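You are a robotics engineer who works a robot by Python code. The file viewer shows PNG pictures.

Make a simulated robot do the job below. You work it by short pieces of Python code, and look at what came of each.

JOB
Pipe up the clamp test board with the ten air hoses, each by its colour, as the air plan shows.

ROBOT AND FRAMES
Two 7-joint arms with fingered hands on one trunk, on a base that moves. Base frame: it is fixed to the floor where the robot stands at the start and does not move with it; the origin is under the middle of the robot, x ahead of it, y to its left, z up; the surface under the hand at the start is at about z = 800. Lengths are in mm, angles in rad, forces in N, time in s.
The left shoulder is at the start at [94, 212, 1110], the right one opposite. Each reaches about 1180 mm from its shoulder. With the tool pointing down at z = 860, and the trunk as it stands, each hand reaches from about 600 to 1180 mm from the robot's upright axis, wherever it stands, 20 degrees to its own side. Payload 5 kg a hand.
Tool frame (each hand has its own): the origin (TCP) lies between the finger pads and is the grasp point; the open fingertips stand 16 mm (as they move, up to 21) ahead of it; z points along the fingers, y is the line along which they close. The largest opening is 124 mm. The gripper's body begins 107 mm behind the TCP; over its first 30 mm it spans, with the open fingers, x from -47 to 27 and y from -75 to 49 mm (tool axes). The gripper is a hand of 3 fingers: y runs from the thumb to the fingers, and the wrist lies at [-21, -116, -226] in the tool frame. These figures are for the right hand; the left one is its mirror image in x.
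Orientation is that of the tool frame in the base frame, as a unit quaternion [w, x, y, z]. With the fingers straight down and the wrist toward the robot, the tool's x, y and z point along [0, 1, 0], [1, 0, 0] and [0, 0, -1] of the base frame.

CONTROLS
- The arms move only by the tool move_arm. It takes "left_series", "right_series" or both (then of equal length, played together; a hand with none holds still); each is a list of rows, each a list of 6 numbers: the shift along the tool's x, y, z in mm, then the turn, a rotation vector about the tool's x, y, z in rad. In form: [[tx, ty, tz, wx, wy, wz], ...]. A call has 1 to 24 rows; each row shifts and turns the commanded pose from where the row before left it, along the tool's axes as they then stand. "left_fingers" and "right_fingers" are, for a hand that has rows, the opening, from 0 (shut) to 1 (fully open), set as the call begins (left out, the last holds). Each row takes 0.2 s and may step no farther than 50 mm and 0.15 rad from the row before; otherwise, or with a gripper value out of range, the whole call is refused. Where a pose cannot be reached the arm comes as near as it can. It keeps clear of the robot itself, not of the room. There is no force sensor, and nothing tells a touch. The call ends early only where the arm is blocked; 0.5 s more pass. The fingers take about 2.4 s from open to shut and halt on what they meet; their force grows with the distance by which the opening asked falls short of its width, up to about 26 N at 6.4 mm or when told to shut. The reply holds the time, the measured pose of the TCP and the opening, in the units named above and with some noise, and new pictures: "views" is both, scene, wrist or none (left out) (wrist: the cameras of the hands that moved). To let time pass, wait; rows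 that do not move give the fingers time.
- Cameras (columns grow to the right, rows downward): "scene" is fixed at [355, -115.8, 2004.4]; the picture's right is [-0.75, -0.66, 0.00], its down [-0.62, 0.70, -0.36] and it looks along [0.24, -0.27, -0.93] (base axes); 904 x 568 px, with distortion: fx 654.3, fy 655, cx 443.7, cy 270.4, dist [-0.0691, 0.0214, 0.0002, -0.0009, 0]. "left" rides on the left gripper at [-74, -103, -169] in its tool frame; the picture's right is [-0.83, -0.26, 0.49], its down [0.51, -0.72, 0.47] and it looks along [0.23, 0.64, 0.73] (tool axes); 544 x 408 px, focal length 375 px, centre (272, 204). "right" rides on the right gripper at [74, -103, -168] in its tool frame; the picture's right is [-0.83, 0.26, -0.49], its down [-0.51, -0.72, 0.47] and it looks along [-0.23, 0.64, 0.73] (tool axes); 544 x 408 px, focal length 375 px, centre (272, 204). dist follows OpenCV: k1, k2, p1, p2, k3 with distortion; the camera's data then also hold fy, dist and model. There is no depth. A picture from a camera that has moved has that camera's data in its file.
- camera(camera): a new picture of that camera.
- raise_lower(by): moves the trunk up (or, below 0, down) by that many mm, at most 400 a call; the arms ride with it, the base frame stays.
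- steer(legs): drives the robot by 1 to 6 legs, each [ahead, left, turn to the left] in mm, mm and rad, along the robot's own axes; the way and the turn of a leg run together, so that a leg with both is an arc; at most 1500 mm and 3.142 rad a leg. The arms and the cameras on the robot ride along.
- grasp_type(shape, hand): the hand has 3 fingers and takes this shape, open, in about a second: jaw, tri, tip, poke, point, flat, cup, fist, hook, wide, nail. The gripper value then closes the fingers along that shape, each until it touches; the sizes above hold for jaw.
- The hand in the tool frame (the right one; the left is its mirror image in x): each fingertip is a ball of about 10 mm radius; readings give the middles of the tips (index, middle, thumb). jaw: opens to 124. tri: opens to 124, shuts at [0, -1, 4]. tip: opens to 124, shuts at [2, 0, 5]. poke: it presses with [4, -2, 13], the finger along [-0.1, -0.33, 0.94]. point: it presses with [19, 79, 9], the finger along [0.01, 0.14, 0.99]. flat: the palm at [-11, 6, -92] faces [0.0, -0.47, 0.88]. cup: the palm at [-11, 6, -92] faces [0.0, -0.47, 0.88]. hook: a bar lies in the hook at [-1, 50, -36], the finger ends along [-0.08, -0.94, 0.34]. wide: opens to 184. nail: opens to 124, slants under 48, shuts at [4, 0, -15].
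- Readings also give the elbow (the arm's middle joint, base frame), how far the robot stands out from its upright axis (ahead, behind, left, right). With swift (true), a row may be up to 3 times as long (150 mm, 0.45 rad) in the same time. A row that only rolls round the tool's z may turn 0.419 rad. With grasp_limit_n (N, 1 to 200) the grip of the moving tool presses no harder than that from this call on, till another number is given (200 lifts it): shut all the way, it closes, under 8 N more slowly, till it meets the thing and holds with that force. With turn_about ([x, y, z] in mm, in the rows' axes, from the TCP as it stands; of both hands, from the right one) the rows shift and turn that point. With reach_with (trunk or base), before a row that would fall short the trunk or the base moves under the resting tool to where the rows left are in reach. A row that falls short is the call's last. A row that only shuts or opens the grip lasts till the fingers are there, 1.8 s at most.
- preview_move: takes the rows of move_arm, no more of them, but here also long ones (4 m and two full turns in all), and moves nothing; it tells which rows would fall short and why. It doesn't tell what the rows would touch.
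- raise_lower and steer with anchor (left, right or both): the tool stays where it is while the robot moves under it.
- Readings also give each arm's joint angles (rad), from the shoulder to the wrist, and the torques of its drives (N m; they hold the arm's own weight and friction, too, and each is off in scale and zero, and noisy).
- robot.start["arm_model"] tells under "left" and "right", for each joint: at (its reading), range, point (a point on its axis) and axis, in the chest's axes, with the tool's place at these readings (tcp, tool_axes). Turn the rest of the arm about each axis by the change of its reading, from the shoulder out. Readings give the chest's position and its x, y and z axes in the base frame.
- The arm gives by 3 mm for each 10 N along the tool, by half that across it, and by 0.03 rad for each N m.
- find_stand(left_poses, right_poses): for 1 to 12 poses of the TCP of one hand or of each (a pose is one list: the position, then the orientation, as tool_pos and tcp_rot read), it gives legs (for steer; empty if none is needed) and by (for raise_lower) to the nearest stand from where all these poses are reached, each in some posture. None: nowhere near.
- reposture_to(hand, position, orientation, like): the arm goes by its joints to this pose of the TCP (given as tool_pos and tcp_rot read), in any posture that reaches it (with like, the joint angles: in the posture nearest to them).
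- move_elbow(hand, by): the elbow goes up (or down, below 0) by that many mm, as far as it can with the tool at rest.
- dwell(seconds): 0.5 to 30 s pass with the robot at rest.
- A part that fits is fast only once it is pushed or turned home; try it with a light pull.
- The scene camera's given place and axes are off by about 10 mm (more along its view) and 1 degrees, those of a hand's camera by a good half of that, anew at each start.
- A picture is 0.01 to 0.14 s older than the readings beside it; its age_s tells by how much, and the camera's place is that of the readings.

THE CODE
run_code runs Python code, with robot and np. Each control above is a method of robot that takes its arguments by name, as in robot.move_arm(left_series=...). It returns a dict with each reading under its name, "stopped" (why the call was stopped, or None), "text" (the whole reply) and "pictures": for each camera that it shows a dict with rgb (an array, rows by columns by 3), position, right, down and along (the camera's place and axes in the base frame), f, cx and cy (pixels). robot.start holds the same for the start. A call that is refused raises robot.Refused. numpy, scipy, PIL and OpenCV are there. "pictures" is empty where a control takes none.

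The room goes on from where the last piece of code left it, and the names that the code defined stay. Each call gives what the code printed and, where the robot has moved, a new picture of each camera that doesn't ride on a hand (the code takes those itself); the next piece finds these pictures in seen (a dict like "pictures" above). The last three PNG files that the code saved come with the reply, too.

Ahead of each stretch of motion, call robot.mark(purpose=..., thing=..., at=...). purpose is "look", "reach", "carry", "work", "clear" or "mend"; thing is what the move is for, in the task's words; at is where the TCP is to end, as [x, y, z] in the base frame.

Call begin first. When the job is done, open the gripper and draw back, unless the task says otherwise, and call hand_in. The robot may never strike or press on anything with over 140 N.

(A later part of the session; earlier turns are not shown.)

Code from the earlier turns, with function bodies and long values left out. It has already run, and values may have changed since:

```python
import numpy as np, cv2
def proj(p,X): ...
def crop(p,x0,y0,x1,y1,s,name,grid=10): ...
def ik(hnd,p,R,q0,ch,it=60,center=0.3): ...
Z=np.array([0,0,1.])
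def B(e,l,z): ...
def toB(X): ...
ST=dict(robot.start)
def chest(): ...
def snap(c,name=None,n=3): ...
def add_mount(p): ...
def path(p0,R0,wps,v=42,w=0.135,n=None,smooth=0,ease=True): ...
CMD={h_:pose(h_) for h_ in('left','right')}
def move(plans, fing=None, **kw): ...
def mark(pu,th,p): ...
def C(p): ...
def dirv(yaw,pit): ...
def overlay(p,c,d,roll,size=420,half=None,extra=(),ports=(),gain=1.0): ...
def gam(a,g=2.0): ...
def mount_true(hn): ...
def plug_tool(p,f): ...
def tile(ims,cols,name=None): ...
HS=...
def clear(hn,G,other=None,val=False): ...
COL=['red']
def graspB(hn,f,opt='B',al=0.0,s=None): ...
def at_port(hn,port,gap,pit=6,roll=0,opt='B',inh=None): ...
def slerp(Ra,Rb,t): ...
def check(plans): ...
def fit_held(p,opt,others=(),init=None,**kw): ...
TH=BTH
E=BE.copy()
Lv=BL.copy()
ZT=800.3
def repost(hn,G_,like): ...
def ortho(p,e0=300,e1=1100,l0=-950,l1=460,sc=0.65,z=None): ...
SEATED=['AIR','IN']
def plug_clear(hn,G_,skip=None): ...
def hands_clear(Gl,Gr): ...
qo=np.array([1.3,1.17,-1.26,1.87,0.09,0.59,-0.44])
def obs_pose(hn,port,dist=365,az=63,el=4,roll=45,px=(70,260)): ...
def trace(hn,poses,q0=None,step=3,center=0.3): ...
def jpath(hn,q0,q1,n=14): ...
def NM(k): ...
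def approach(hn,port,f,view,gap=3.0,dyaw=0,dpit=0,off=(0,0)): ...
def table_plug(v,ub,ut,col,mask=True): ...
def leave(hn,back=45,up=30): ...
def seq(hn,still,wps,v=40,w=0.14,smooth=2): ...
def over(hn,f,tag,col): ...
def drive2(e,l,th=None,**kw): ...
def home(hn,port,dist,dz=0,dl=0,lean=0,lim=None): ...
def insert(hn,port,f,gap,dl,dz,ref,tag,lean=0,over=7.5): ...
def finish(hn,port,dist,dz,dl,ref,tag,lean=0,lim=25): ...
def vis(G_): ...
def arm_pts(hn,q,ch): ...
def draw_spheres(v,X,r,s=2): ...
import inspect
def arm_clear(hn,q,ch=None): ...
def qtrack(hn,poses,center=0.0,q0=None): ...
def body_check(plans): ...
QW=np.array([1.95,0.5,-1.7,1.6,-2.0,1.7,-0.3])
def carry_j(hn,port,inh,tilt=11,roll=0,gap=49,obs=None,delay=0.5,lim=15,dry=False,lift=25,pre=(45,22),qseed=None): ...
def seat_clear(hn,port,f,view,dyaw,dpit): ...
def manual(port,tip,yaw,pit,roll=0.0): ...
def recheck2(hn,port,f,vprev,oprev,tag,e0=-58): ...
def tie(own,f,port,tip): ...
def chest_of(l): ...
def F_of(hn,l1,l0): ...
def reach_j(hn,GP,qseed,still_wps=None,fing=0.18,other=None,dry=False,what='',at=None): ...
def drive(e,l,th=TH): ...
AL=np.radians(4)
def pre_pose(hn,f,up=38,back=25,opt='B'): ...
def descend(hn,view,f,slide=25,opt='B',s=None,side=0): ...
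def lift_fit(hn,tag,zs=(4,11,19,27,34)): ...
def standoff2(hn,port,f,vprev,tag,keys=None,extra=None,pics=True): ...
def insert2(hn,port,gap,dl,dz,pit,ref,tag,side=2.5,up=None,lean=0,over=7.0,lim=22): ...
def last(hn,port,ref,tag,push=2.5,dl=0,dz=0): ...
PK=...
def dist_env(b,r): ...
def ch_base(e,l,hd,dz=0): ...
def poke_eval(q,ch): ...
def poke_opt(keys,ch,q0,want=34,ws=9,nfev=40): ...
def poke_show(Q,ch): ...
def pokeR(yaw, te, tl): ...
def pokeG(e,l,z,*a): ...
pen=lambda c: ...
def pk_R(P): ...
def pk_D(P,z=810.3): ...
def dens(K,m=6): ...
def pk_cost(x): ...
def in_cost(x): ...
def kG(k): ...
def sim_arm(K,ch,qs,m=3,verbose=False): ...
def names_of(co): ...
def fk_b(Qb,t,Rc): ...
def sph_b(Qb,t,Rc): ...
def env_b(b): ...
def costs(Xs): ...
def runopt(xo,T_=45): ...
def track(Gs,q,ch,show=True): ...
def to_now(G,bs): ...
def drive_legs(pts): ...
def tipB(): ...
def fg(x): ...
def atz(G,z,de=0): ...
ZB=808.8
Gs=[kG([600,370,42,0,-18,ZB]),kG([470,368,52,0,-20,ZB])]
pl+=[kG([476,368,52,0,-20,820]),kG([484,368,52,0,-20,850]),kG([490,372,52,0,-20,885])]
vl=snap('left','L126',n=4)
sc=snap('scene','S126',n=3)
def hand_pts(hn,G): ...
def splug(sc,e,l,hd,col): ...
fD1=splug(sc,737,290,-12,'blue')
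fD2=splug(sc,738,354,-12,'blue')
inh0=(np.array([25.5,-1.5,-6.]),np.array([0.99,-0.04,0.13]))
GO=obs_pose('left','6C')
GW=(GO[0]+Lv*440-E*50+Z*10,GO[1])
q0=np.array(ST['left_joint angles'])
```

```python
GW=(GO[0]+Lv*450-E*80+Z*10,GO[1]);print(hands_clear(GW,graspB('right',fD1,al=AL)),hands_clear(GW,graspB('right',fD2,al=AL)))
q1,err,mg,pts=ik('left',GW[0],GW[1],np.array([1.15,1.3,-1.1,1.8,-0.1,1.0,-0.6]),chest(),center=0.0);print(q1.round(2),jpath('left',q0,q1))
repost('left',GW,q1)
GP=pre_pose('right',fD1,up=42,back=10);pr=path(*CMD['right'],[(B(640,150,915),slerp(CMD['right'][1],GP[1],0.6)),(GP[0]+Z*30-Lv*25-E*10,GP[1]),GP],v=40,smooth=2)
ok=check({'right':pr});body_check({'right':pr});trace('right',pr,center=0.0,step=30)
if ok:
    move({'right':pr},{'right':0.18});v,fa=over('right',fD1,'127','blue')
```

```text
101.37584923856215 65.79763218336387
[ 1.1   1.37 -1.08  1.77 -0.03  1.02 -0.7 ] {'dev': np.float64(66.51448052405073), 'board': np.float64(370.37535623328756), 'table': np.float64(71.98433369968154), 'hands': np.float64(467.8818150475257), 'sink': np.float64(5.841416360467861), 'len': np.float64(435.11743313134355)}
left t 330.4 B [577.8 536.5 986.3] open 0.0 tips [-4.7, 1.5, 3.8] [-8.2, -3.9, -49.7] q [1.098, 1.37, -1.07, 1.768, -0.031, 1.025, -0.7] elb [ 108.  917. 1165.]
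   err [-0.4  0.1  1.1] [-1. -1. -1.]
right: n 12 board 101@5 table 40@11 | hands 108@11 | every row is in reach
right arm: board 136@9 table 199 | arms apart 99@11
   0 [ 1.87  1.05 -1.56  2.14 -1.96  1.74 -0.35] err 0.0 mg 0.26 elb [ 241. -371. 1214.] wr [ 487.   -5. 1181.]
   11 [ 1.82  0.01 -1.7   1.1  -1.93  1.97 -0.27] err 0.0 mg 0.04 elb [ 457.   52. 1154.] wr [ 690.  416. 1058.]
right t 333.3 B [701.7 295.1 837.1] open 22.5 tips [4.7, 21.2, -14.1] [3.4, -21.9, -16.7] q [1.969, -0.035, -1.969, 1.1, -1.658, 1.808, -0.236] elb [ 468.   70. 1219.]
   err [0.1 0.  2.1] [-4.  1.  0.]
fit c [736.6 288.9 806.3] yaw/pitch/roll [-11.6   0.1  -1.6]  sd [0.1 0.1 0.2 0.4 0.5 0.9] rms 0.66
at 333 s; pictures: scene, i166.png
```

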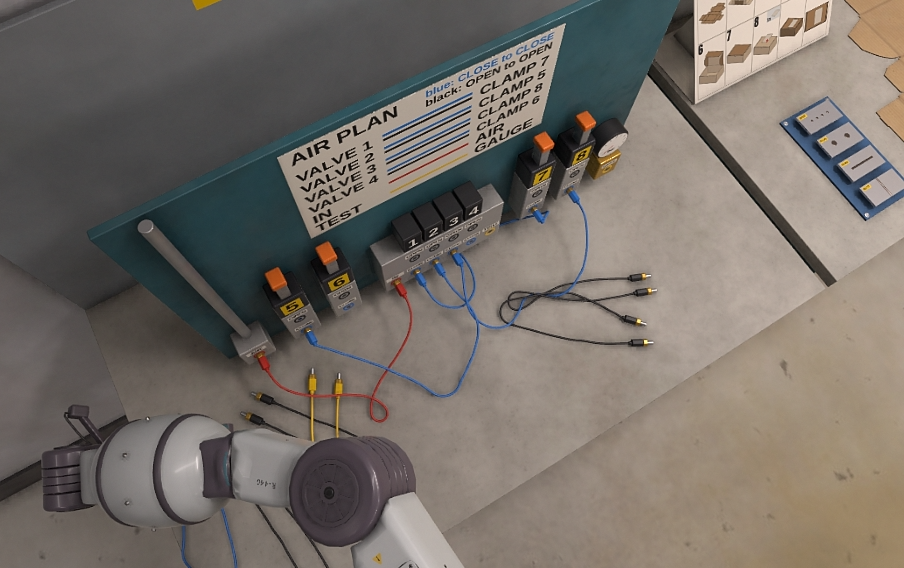

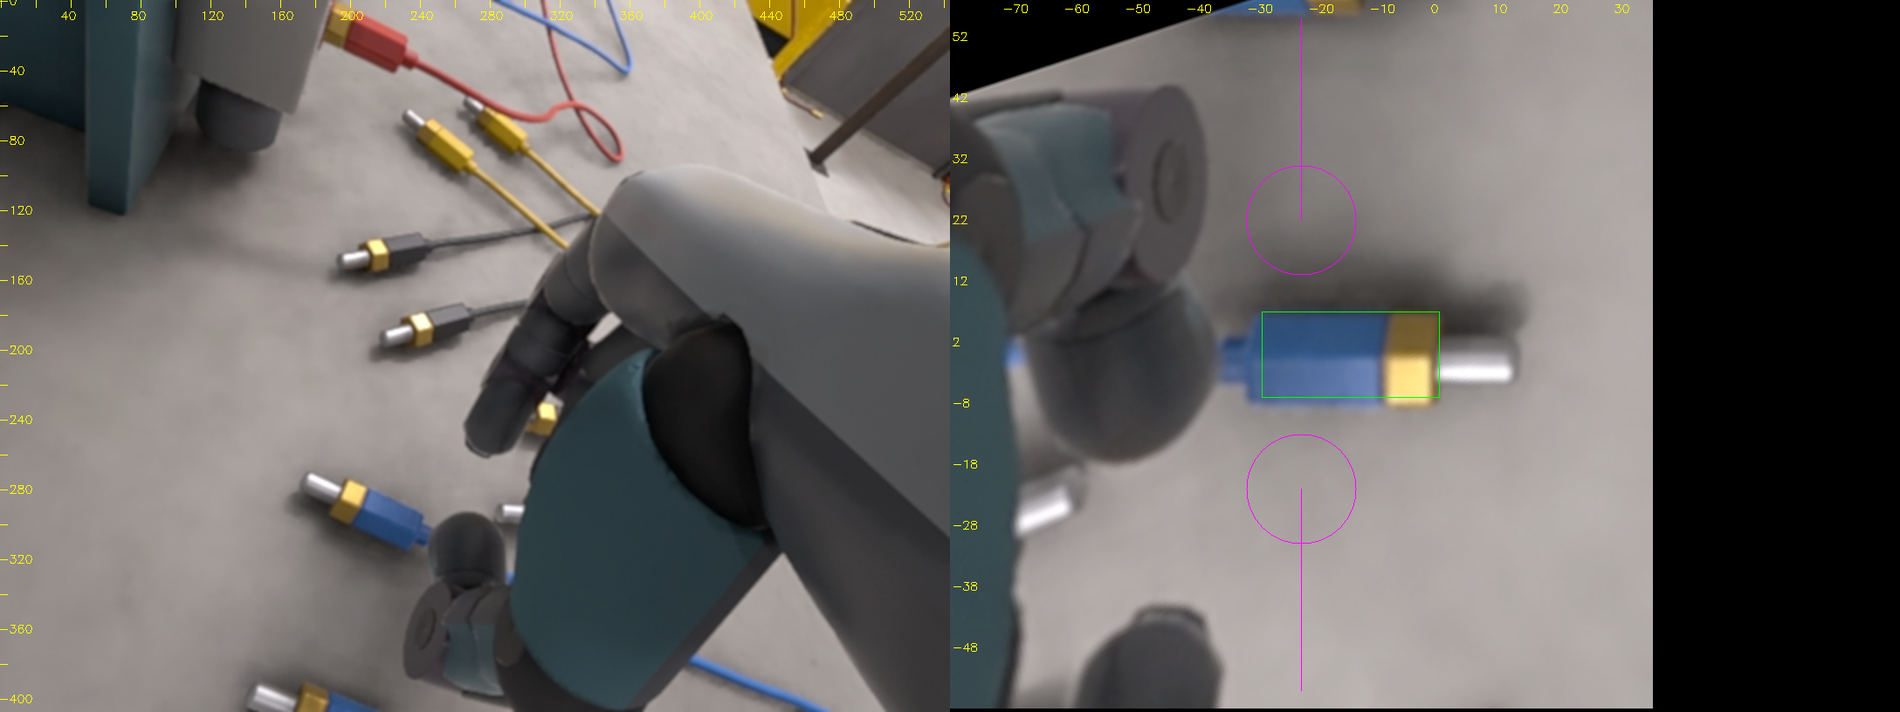

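```python
def pinch(hn,tag,lift=34):
    move({hn:[CMD[hn]]*8},{hn:0},grasp_limit_n=9);t=ST[hn+'_fingertips'];w=t[0][1]-t[2][1];print('  tips apart',round(w,1))
    if 25.5<w<32.3: return lift_fit(hn,tag)
    v=snap(hn,hn[0].upper()+tag,n=5);add_mount(v);fh=fit_held(v,'B');print('NOT LIFTED')
    tile([gam(crop(v,130,190,370,408,3,None,10),1.3),overlay(v,*fh,size=660,half=40,gain=1.3)],2);return v,fh
if descend('right',v,fa,slide=0):
    v,fh=pinch('right','128');inh=plug_tool(v,fh)
    for ro in(-20,-14):
        pit=11-np.degrees(np.arcsin(inh[1][2]));GS=at_port('right','6C',0,pit,ro,'B',inh);print(ro,clear('right',GS),plug_clear('right',GS))
```

```text
right t 334.5 B [711.1 293.7 794.6] open 22.8 tips [6.2, 21.3, -15.4] [3.4, -21.9, -16.7] q [1.833, -0.031, -1.833, 1.019, -1.861, 1.85, -0.291] elb [ 458.   70. 1156.]
   err [-0.7  0.3  1.4] [-1. -5.  1.]
  down z 794.8 dz -0.24
right t 336.4 B [710.7 294.  794.2] open 9.3 tips [6.7, 12.2, -15.0] [3.7, -17.2, -17.2] q [1.833, -0.031, -1.833, 1.019, -1.861, 1.85, -0.29] elb [ 458.   70. 1156.]
   err [-1.1  0.6  1. ] [-1. -5.  1.]
  tips apart 29.4
right t 337.9 B [711.5 291.8 828.3] open 5.7 tips [5.3, 11.8, -14.4] [3.1, -14.8, -16.5] q [1.881, -0.016, -1.824, 1.066, -1.827, 1.881, -0.279] elb [ 460.   59. 1176.]
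   err [-0.3 -1.6  1.1] [ 1. -5.  1.]
fit c [738.  288.1 834.4] yaw/pitch/roll [-10.4  -6.3  67.4]  sd [0.4 0.3 0.7 0.7 1.  1.1] rms 0.63
  tool: c [26.5 -1.2 -3.8] d [ 0.98 -0.02  0.18] | index [-12.6   6.4 -23.1] thumb [ 14.1   8.3 -25.1]
-20 board 7.8(#19,box9) table 67(#0) (np.float64(15.2), 'IN', 2)
-14 board -4.7(#19,box7) table 68(#0) (np.float64(18.0), 'IN', 2)
at 338 s; pictures: scene, i167.png
```

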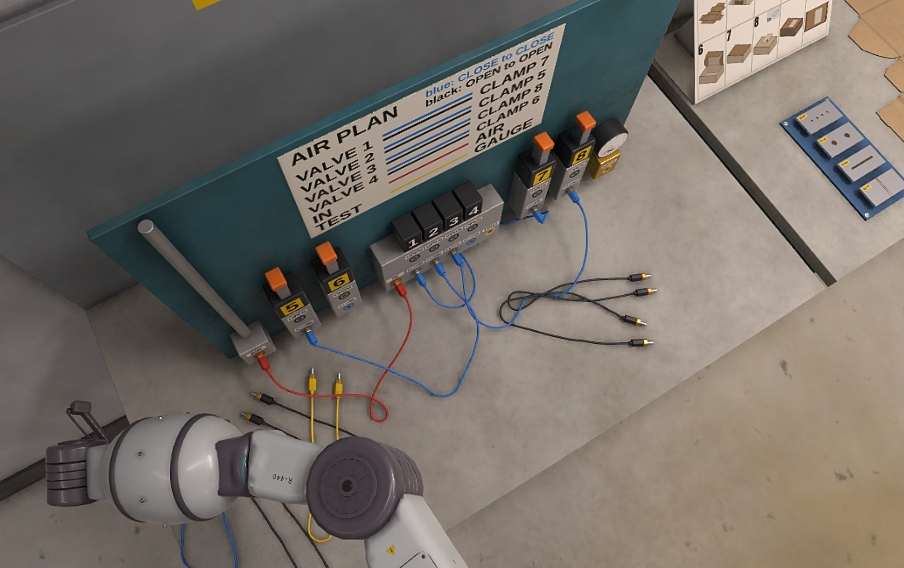

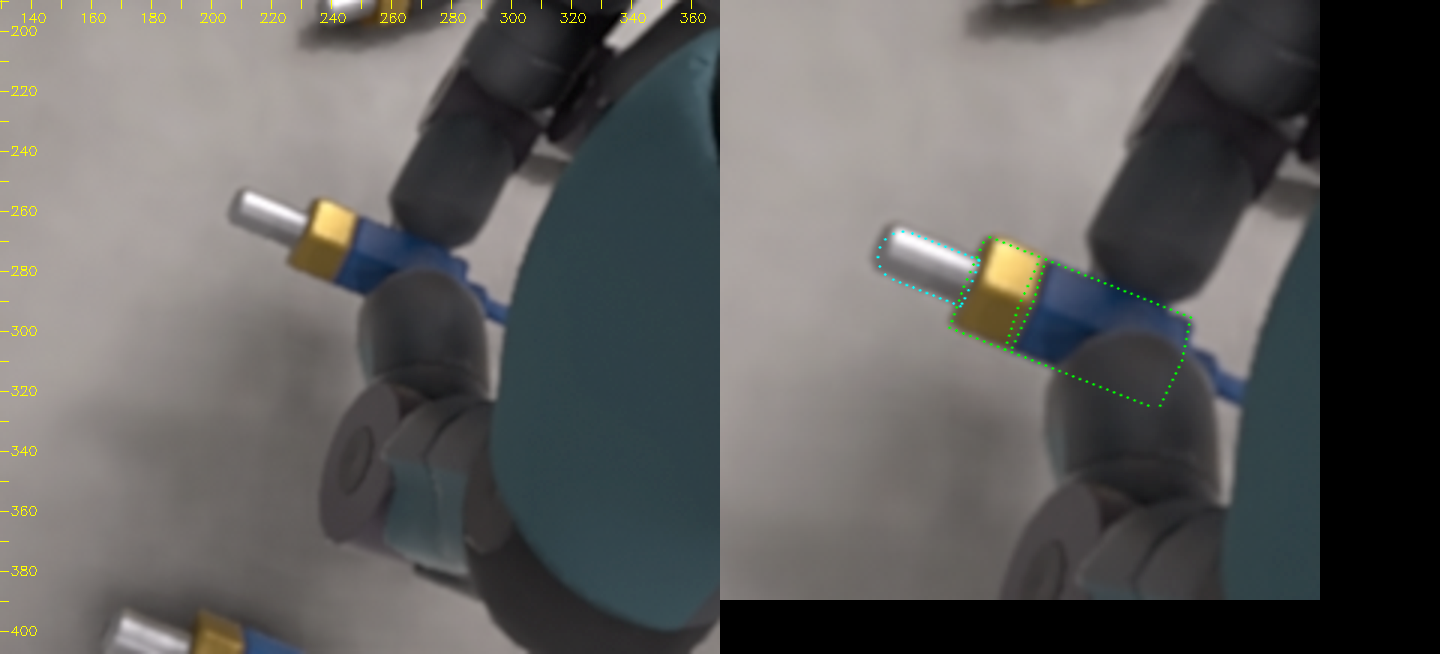

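```python
def carry_v(hn,port,inh,vias,tilt=11,roll=0,gap=49,obs=None,delay=1.0,lim=15,dry=False,pre=(45,28)):
    ot='right' if hn=='left' else 'left'
    pit=tilt-np.degrees(np.arcsin(inh[1][2]));GI=at_port(hn,port,gap,pit,roll,'B',inh);GS=at_port(hn,port,0,pit,roll,'B',inh)
    print('plug pitch',round(pit,1),'| seated',clear(hn,GS),plug_clear(hn,GS),'cam e',toB(GS[0]+GS[1]@mount_true(hn)[0])[0].round(1))
    W=[(B(*x[:3]),slerp(CMD[hn][1],GI[1],x[3])) for x in vias]+[(GI[0]-E*pre[0]+Z*pre[1],GI[1]),(GI[0]-E*20+Z*5,GI[1]),GI]
    pl=path(*CMD[hn],W,v=40,w=0.148,smooth=2);plans={hn:pl}
    if obs is not None:
        po=path(*CMD[ot],obs if isinstance(obs,list) else [obs],v=36,w=0.12,smooth=1);k=max(0,int((len(pl)-len(po))*delay));plans[ot]=[CMD[ot]]*k+po
    ok=check(plans);body_check(plans);print([float(plug_clear(hn,g)[0]) for g in pl[-8:]]);trace(hn,pl,step=40,center=0.0)
    if ok and not dry:
        mark('carry',f'{COL[0]} hose plug to {NM(port)}',GS[0]);move(plans,{hn:0},grasp_limit_n=lim)
    return plans
vi=[(680,275,930,0.3),(655,150,985,0.8)]
P_=carry_v('right','6C',inh,vi,12,-20,obs=GO,dry=True)
```

```text
plug pitch 1.4 | seated board 7.8(#19,box9) table 66(#0) (np.float64(15.1), 'IN', 2) cam e 799.1
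right: n 14 board 30@13 table 60@0 | left: n 14 board 117@13 table 81@13 | hands 77@13 | every row is in reach | every row is in reach
right arm: board 78@13 table 222 | left arm: board 225@13 table 118 | arms apart 77@13
[131.9, 126.9, 112.1, 103.7, 97.5, 83.7, 60.4, 41.0]
   0 [ 1.91  0.03 -1.8   1.16 -1.81  1.9  -0.25] err 0.0 mg 0.11 elb [ 463.   37. 1194.] wr [ 686.  404. 1081.]
   13 [ 1.93  0.8  -1.74  1.65 -1.98  1.46 -0.57] err 0.0 mg 0.54 elb [ 333. -296. 1215.] wr [ 649.   -4. 1109.]
at 338 s; pictures: scene
```

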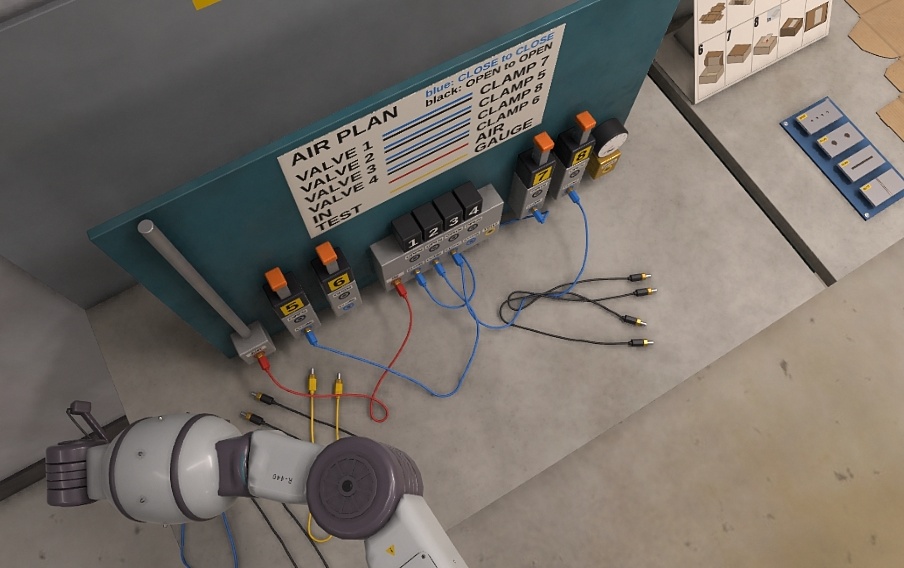

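```python
src=inspect.getsource(carry_v).replace("k=max(0,int((len(pl)-len(po))*delay))","k=max(0,int((len(pl)-len(po))*delay)) if delay<=1 else int(delay)");exec(src)
P_=carry_v('right','6C',inh,vi,12,-20,obs=GO,delay=5)
own,oth,f2=standoff2('right','6C',fh,v,'129')
```

```text
plug pitch 1.4 | seated board 7.8(#19,box9) table 66(#0) (np.float64(15.1), 'IN', 2) cam e 799.1
right: n 14 board 30@13 table 60@0 | left: n 19 board 117@18 table 81@18 | hands 77@18 | every row is in reach | every row is in reach
right arm: board 78@18 table 222 | left arm: board 225@18 table 118 | arms apart 77@18
[131.9, 126.9, 112.1, 103.7, 97.5, 83.7, 60.4, 41.0]
   0 [ 1.91  0.03 -1.8   1.16 -1.81  1.9  -0.25] err 0.0 mg 0.11 elb [ 463.   37. 1194.] wr [ 686.  404. 1081.]
   13 [ 1.93  0.8  -1.74  1.65 -1.98  1.46 -0.57] err 0.0 mg 0.54 elb [ 333. -296. 1215.] wr [ 649.   -4. 1109.]
right t 342.1 B [713.2 -39.5 867.1] open 4.5 tips [6.8, 12.0, -13.1] [4.5, -14.6, -16.2] q [2.056, 0.775, -1.934, 1.651, -1.904, 1.37, -0.531] elb [ 342. -289. 1255.]
   err [-1.7 -0.1  0.9] [-4. -1. -1.]
left t 342.1 B [656.2  86.4 975.2] open 0.0 tips [-4.7, 1.5, 3.8] [-8.2, -3.9, -49.7] q [1.381, 0.639, -1.304, 1.754, -0.424, 0.33, -0.374] elb [ 340.  703. 1019.]
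   err [-2.  0.  0.] [-1. -1. -1.]
R129 6C [-2.3 -0.7] 0.33; 6O [-3.9 -0. ] 0.44
R129 ['6C', '6O'] dv [-1.2 -0.8  0.2  2.9 -0.9 -0.4] res 0.29
L129 6C [ 0.9 -0.3] 0.21; 6O [ 0.9 -0.2] 0.43
L129 ['6C', '6O'] dv [-0.1 -0.1  0.3 -0.9 -0.4 -0.5] res 0.05
fit c [739.  -43.2 878.3] yaw/pitch/roll [-1.1  5.1 16. ]  sd [0.1 0.1 0.2 0.4 0.4 0.9] rms 0.88
  tip rel. port [-37.4  -1.7   4. ] r0 16.0
  tool: c [27.5 -0.6 -4.3] d [ 0.99 -0.03  0.12] | index [-13.4   1.8 -21.9] thumb [ 10.7  13.6 -23.8]
at 342 s; pictures: scene, i168.png, i169.png, i170.png
```

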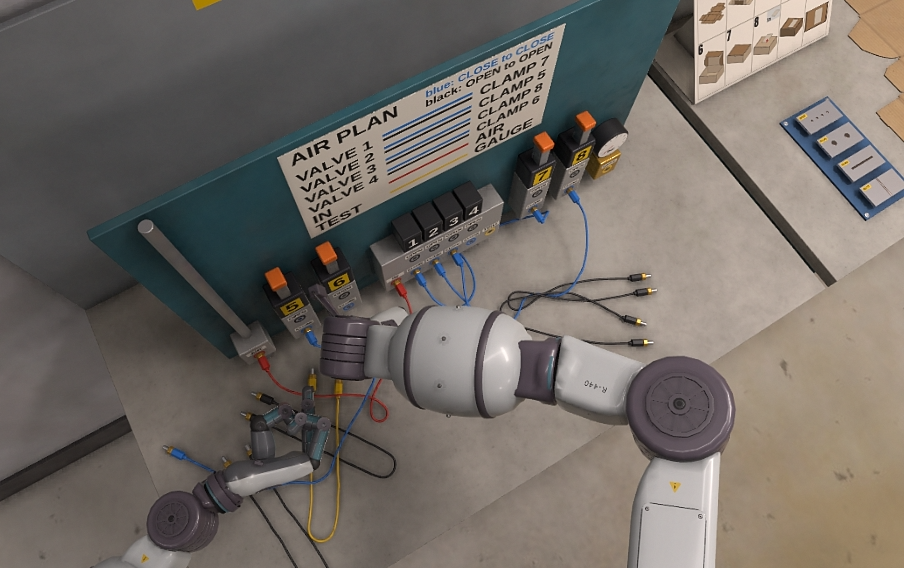

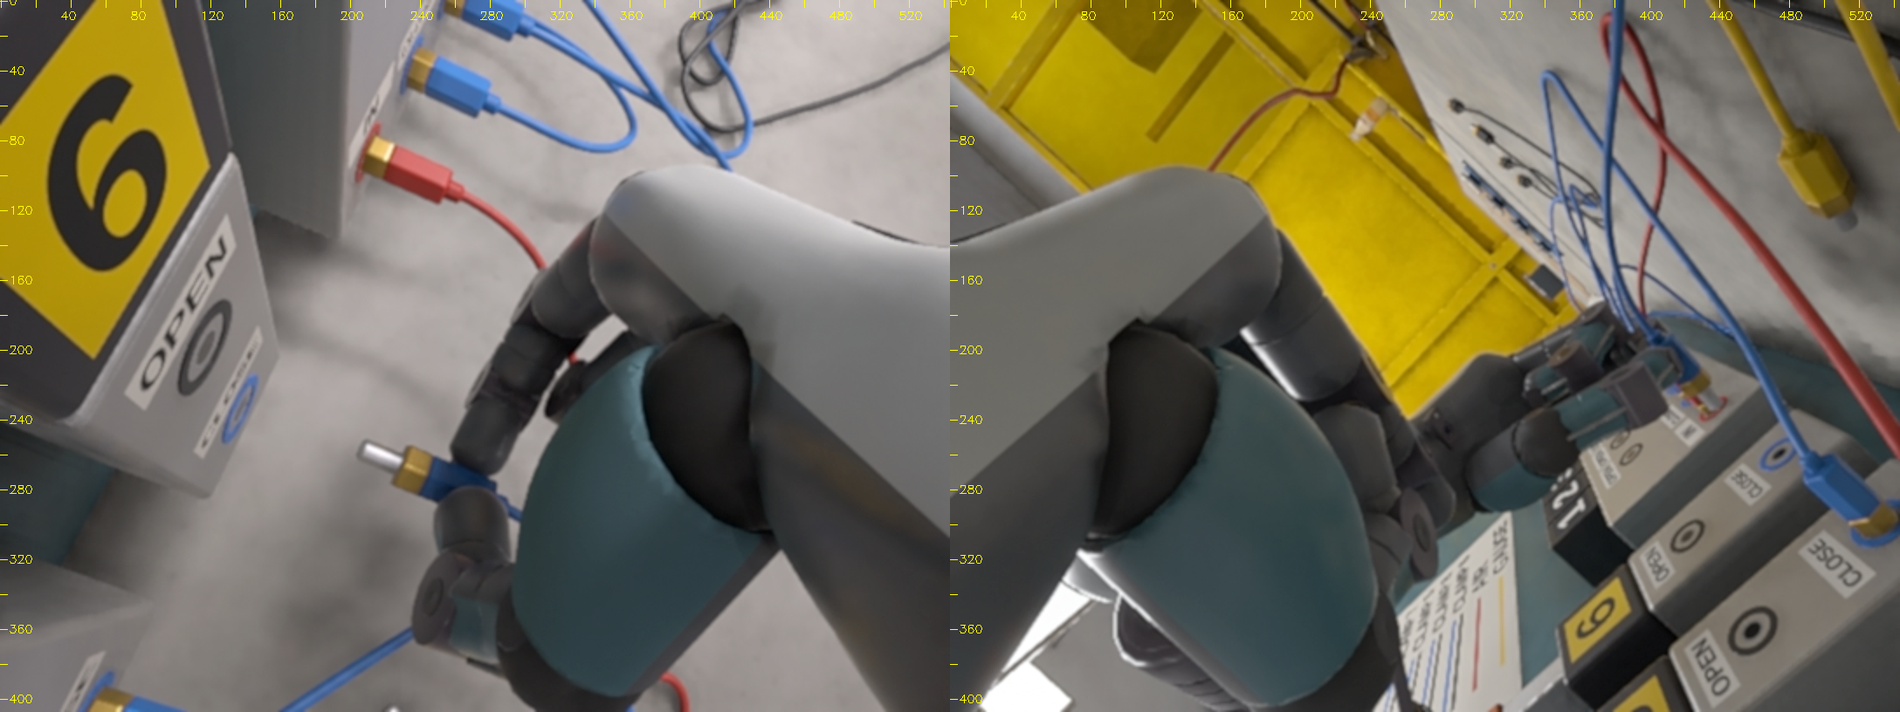

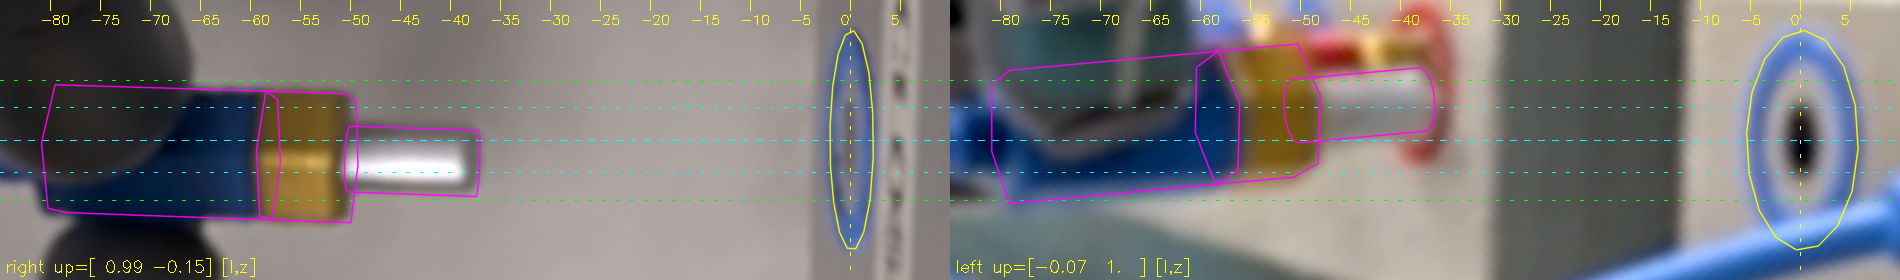

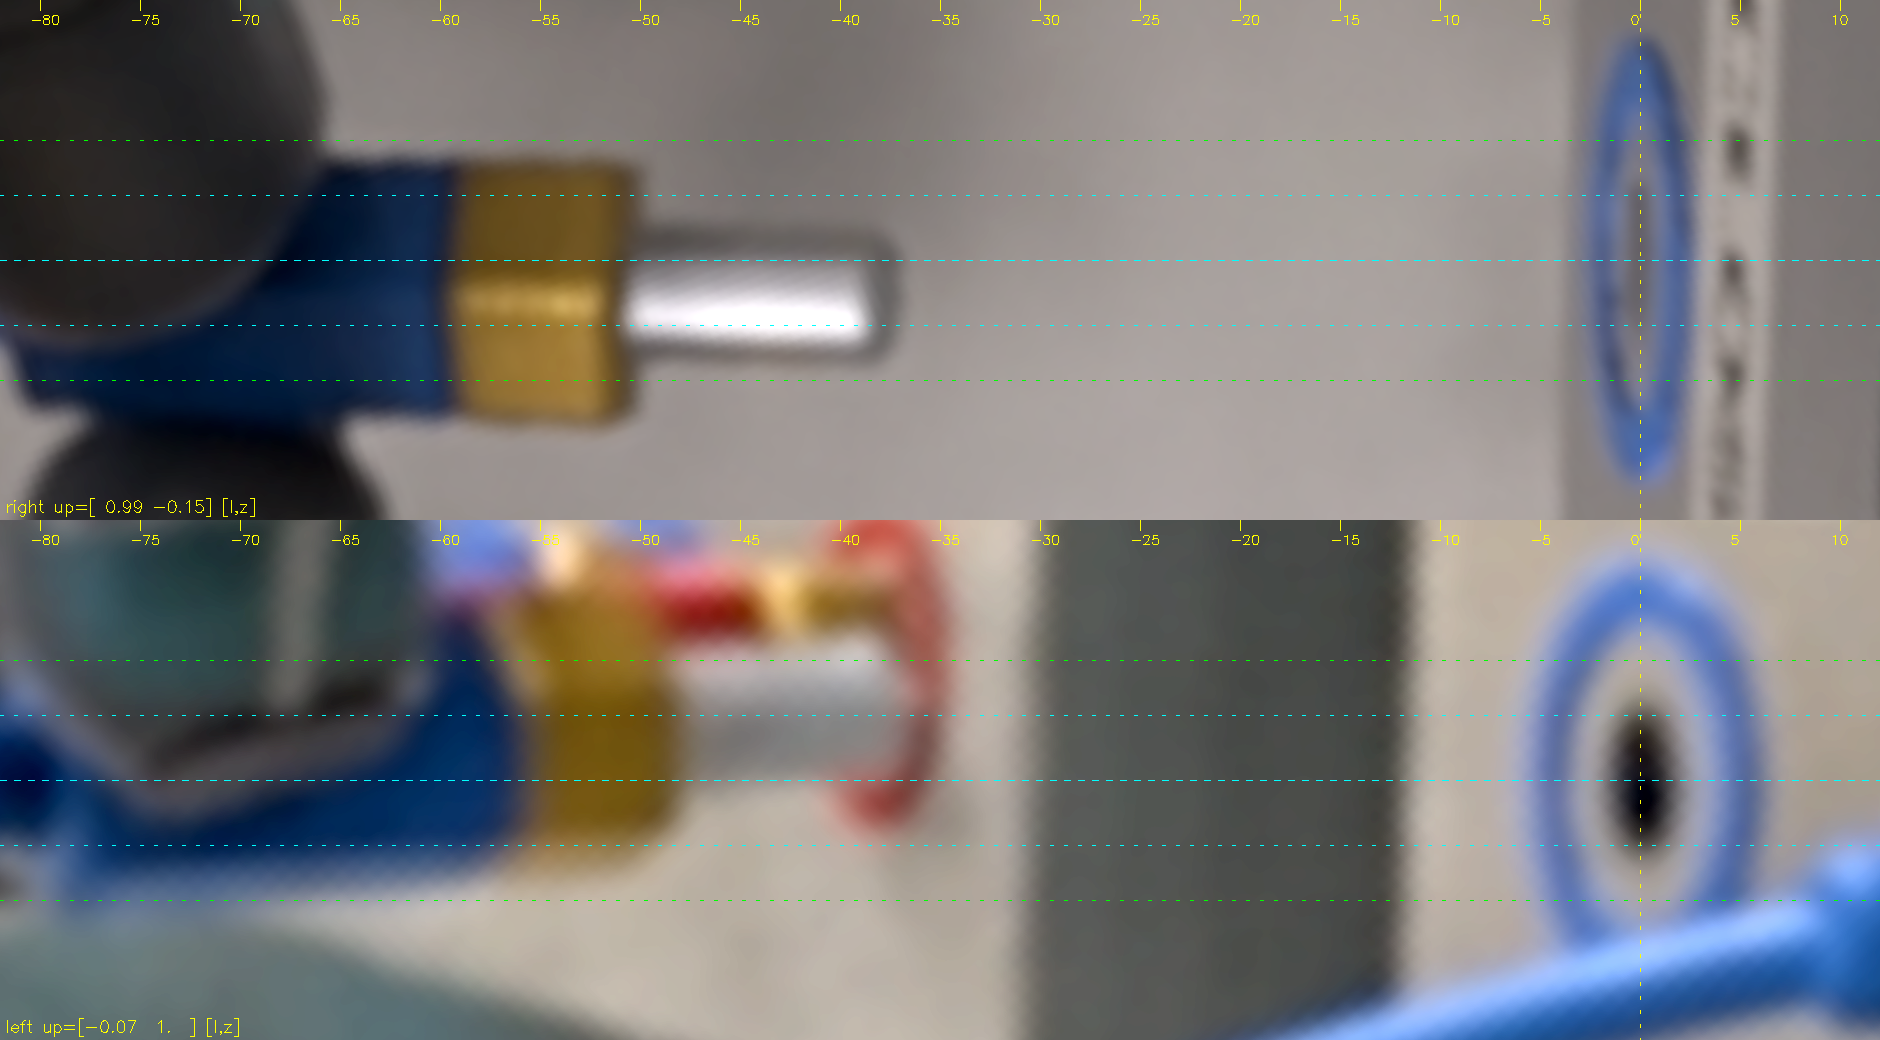

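```python
f2=manual('6C',(-37.2,-1.45,3.5),-0.5,4.7,f2[2])
seat_clear('right','6C',f2,own,-1,-1.5)
approach('right','6C',f2,own,gap=5.0,dyaw=-1,dpit=-1.5,off=(0,-0.3))
own2,oth2,fb=recheck2('right','6C',f2,own,oth,'130');oth2['mate']=own2
```

```text
seated: board 8.6(#19,box9) table 66(#0) (np.float64(16.7), 'IN', 2) cam e 804.0
right t 343.3 B [746.7 -38.1 863.5] open 4.5 tips [6.8, 12.0, -13.1] [4.5, -14.6, -16.2] q [2.061, 0.71, -1.941, 1.529, -1.848, 1.363, -0.583] elb [ 363. -267. 1257.]
   err [-0.2 -0.8  0.1] [-1. -5.  1.]
  by readings [-4.8  0.7 -0.8]
  watcher shift [ 0.02 -0.93] 1958 hand de,dz [4.55 2.54] corr 0.53
  ring edge-on e,y,contrast [-0.6  -0.1   0.43]
at 343 s; pictures: scene, i171.png
```

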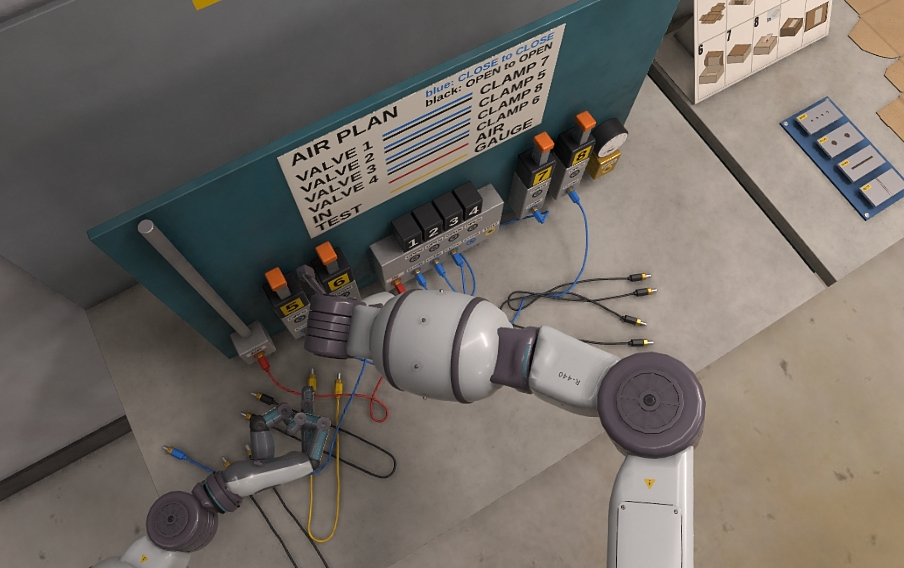

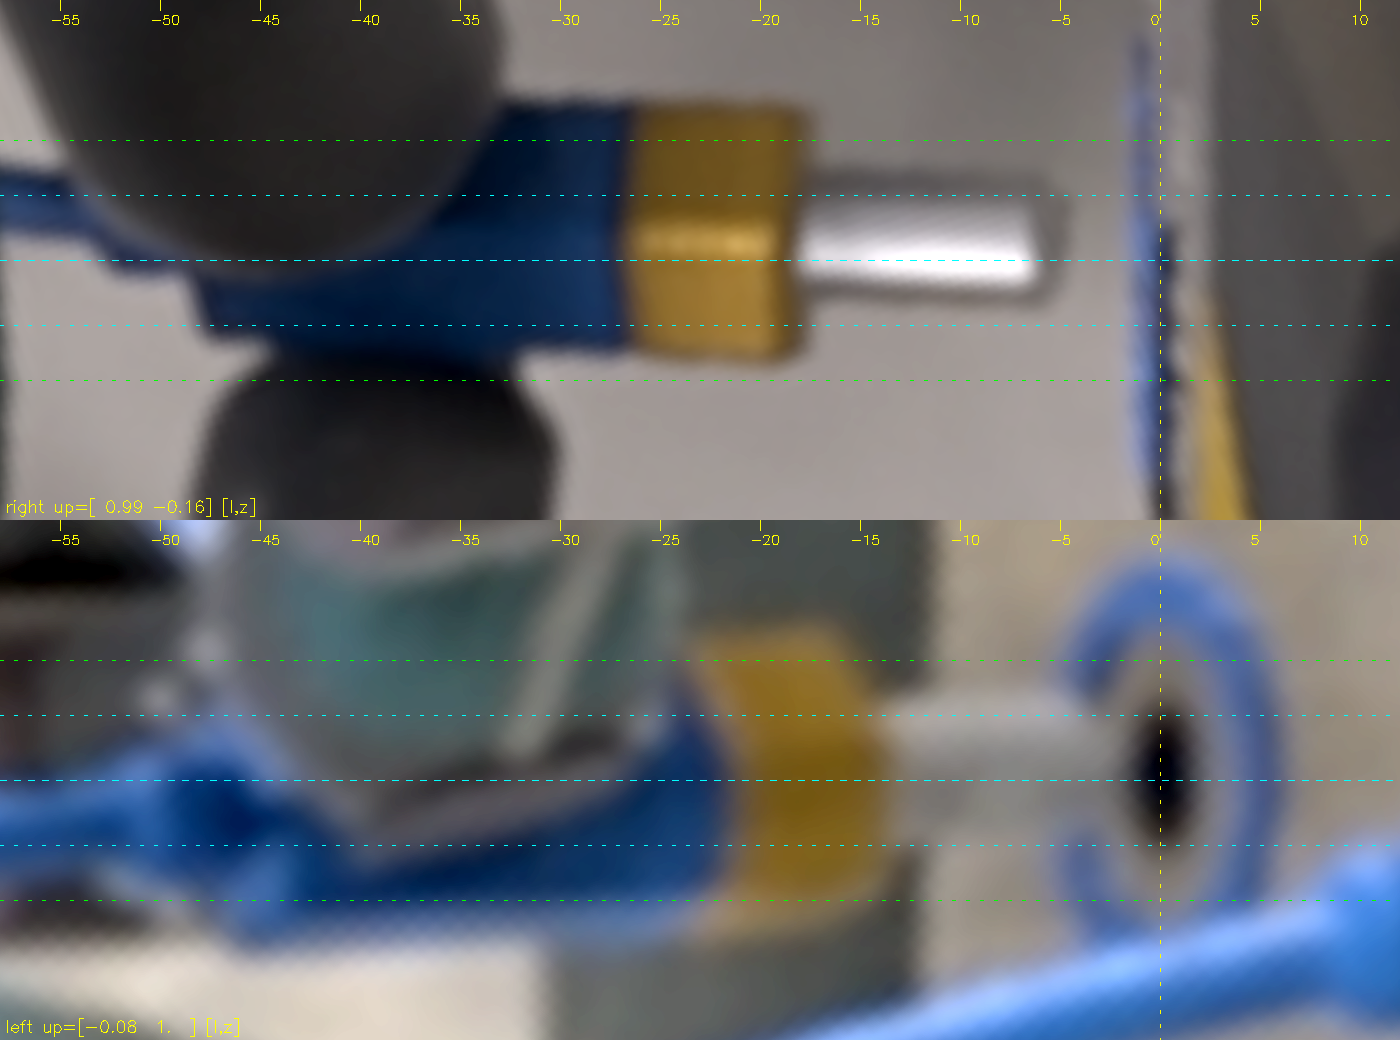

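```python
insert2('right','6C',3.8,-1.0,-0.7,3.4,oth2,'131',side=1.6,over=9.0)
```

```text
right t 344.4 B [754.7 -38.2 864. ] open 4.4 tips [6.8, 12.0, -13.1] [2.5, -14.2, -15.5] q [2.056, 0.698, -1.936, 1.504, -1.845, 1.36, -0.597] elb [ 366. -261. 1255.]
   err [-1.4 -0.4  0.9] [-3. -5. -2.]
hand pushes with [1.7 1.4 2. ] res [-0.1 -0.2 -0.1  0.8  0.2  0.2  1.4] | full [4.2 0.7 1.8] [0.17 0.55 0.07]
right t 346.0 B [769.5 -38.5 867.2] open 3.2 tips [5.8, 12.6, -14.3] [0.2, -13.8, -15.5] q [2.051, 0.675, -1.927, 1.45, -1.834, 1.36, -0.623] elb [ 372. -253. 1253.]
   err [-3.8 -1.8  3. ] [-2. -7. -4.]
hand pushes with [13.8  4.3  1.5] res [-0.7 -1.1  0.7 -0.3  0.7  0.7  1.8] | full [9.6 1.6 2.6] [ 0.66 -1.09  0.53]
  camera e 809.6
at 346 s; pictures: scene, i172.png
```

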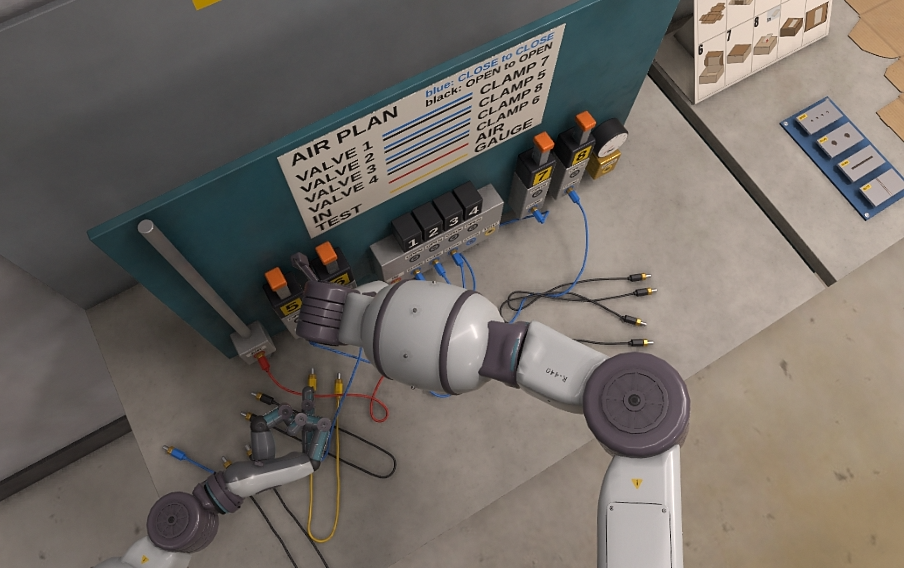

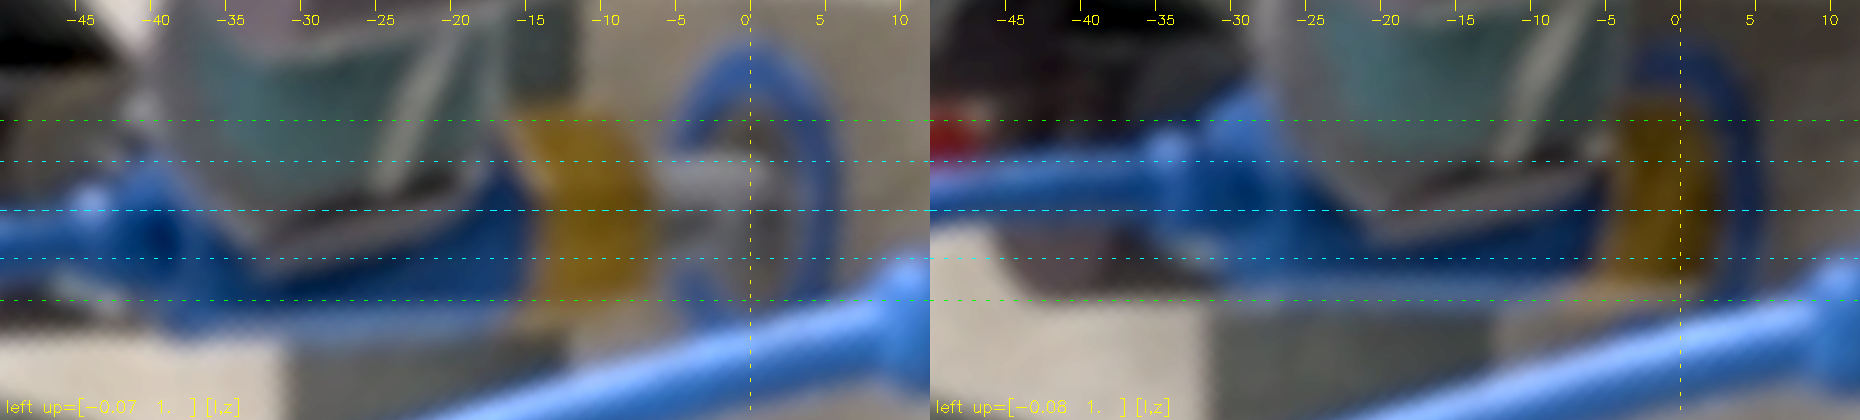

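```python
last('right','6C',oth2,'132',push=0)
sc=snap('scene','S132',n=5);tile([gam(ortho(sc,400,860,-100,440,1.8),1.3)],1)
```

```text
right t 346.7 B [766.1 -38.5 867.2] open 3.7 tips [5.8, 12.6, -14.3] [3.9, -14.2, -15.8] q [2.053, 0.686, -1.927, 1.473, -1.841, 1.36, -0.614] elb [ 374. -257. 1256.]
   err [ 3.  -1.8  3. ] [ -0. -11.  -1.]
hand pushes with [-7.4  2.9  1.3] res [-0.  -0.2  0.1 -0.4  0.1  0.1 -0. ] | full [-9.3  2.5  1.6] [ 0.1  -0.46  0.11]
at 347 s; pictures: scene, i173.png, i174.png
```

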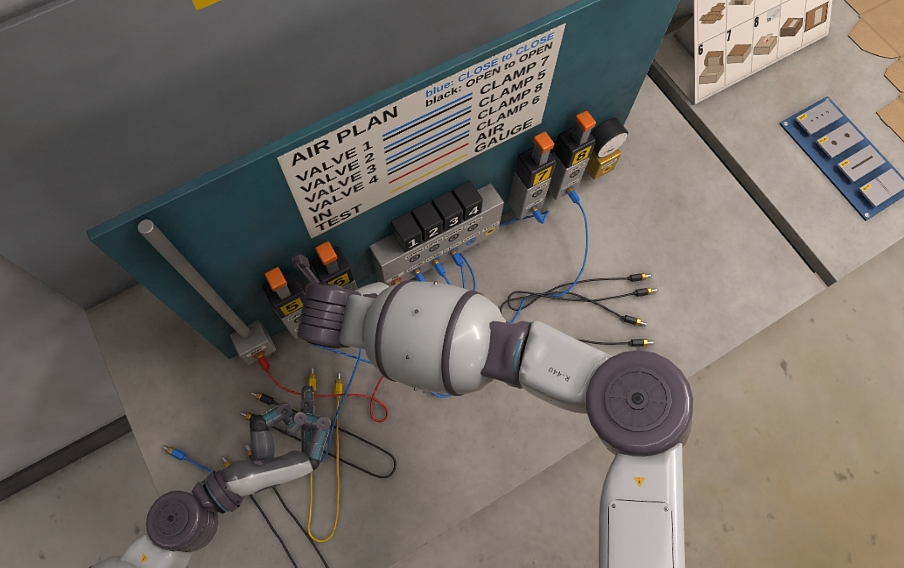

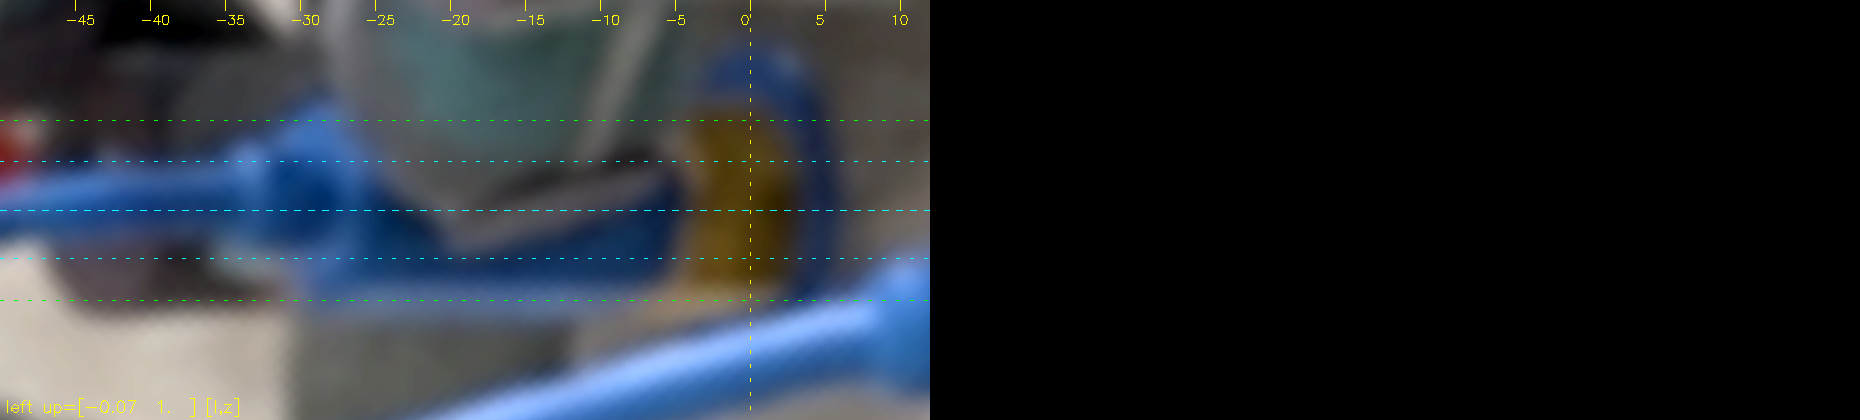

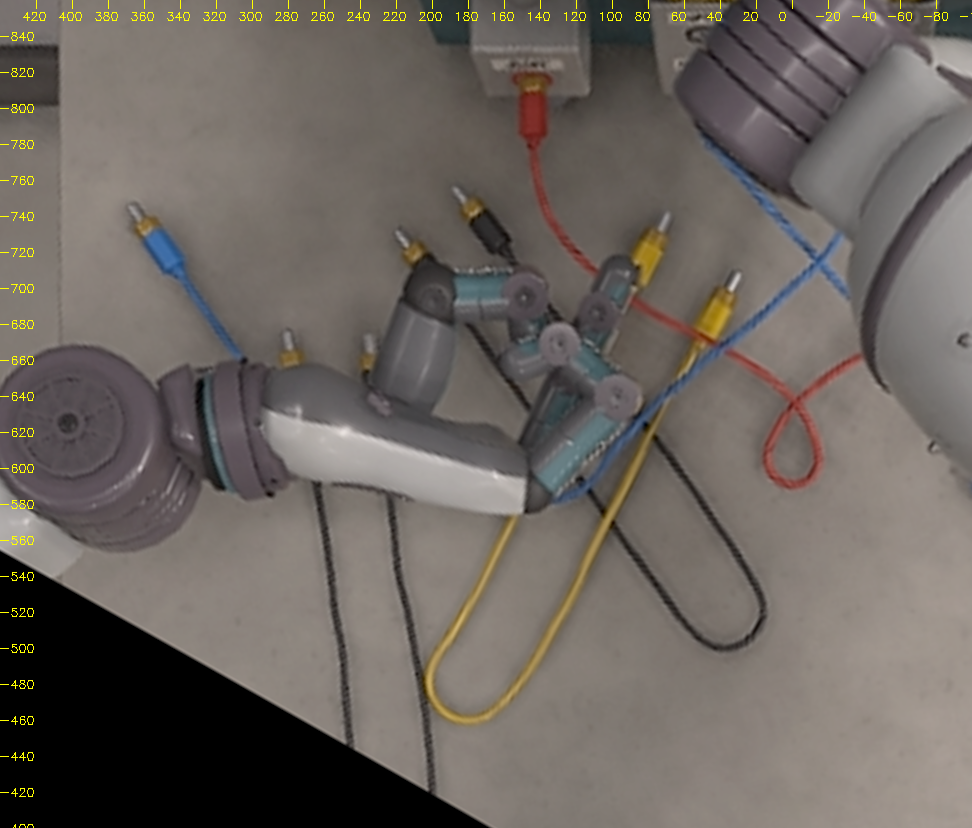

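```python
SEATED.append('6C')
fD2=splug(sc,735,357,33,'blue');GP=pre_pose('right',fD2,up=42,back=10)
GW=(GO[0]+Lv*520-E*60+Z*10,GO[1]);print(hands_clear(GW,graspB('right',fD2,al=AL)),hands_clear(GW,GP))
def reach_v(hn,GP,vias,what,at,other=None,release=True,dry=False,fing=0.18,delay=0):
    ot='right' if hn=='left' else 'left';still,wps=leave(hn) if release else ([],[])
    W=wps+[(B(*x[:3]),slerp(CMD[hn][1],GP[1],x[3])) for x in vias]+[GP];pl=seq(hn,still,W,w=0.148);plans={hn:pl}
    if other is not None: plans[ot]=[CMD[ot]]*delay+path(*CMD[ot],other if isinstance(other,list) else [other],v=42,w=0.13,smooth=1)
    ok=check(plans);body_check(plans);trace(hn,pl,step=40,center=0.0)
    if ok and not dry: mark('reach',what,at);move(plans,{hn:fing})
    return ok
vi=[(665,60,940,0.3),(680,270,900,0.85)]
reach_v('right',GP,vi,'blue hose plug for VALVE 4 CLOSE',graspB('right',fD2)[0],other=GW,dry=True)
```

```text
fit c [734.4 358.3 806.4] yaw/pitch/roll [35.1  0.   0.4]  sd [0.2 0.3 0.1 0.7 0.3 2.4] rms 0.6
120.32326578675807 137.60557439040656
right: n 18 board 6@3 table 40@17 | left: n 14 board 126@0 table 82@0 | hands 110@0 | right hand would fall short: row 15, 16, 17, 18 (row 15: the arm would meet the other arm; short by 4.0 mm and 0.0 rad; another posture of the arm reaches the last pose; with reach_with the robot looks for a place from w | every row is in reach
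right arm: board 24@1 table 196 | left arm: board 245@0 table 118 | arms apart 105@0
   0 [ 2.05  0.68 -1.93  1.47 -1.83  1.36 -0.62] err 0.0 mg 0.64 elb [ 373. -254. 1252.] wr [ 706.   -0. 1109.]
   17 [ 2.03  0.04 -2.02  1.4  -2.    1.54 -0.73] err 0.0 mg 0.44 elb [ 469.   33. 1243.] wr [ 609.  411. 1058.]
at 347 s; pictures: scene
```

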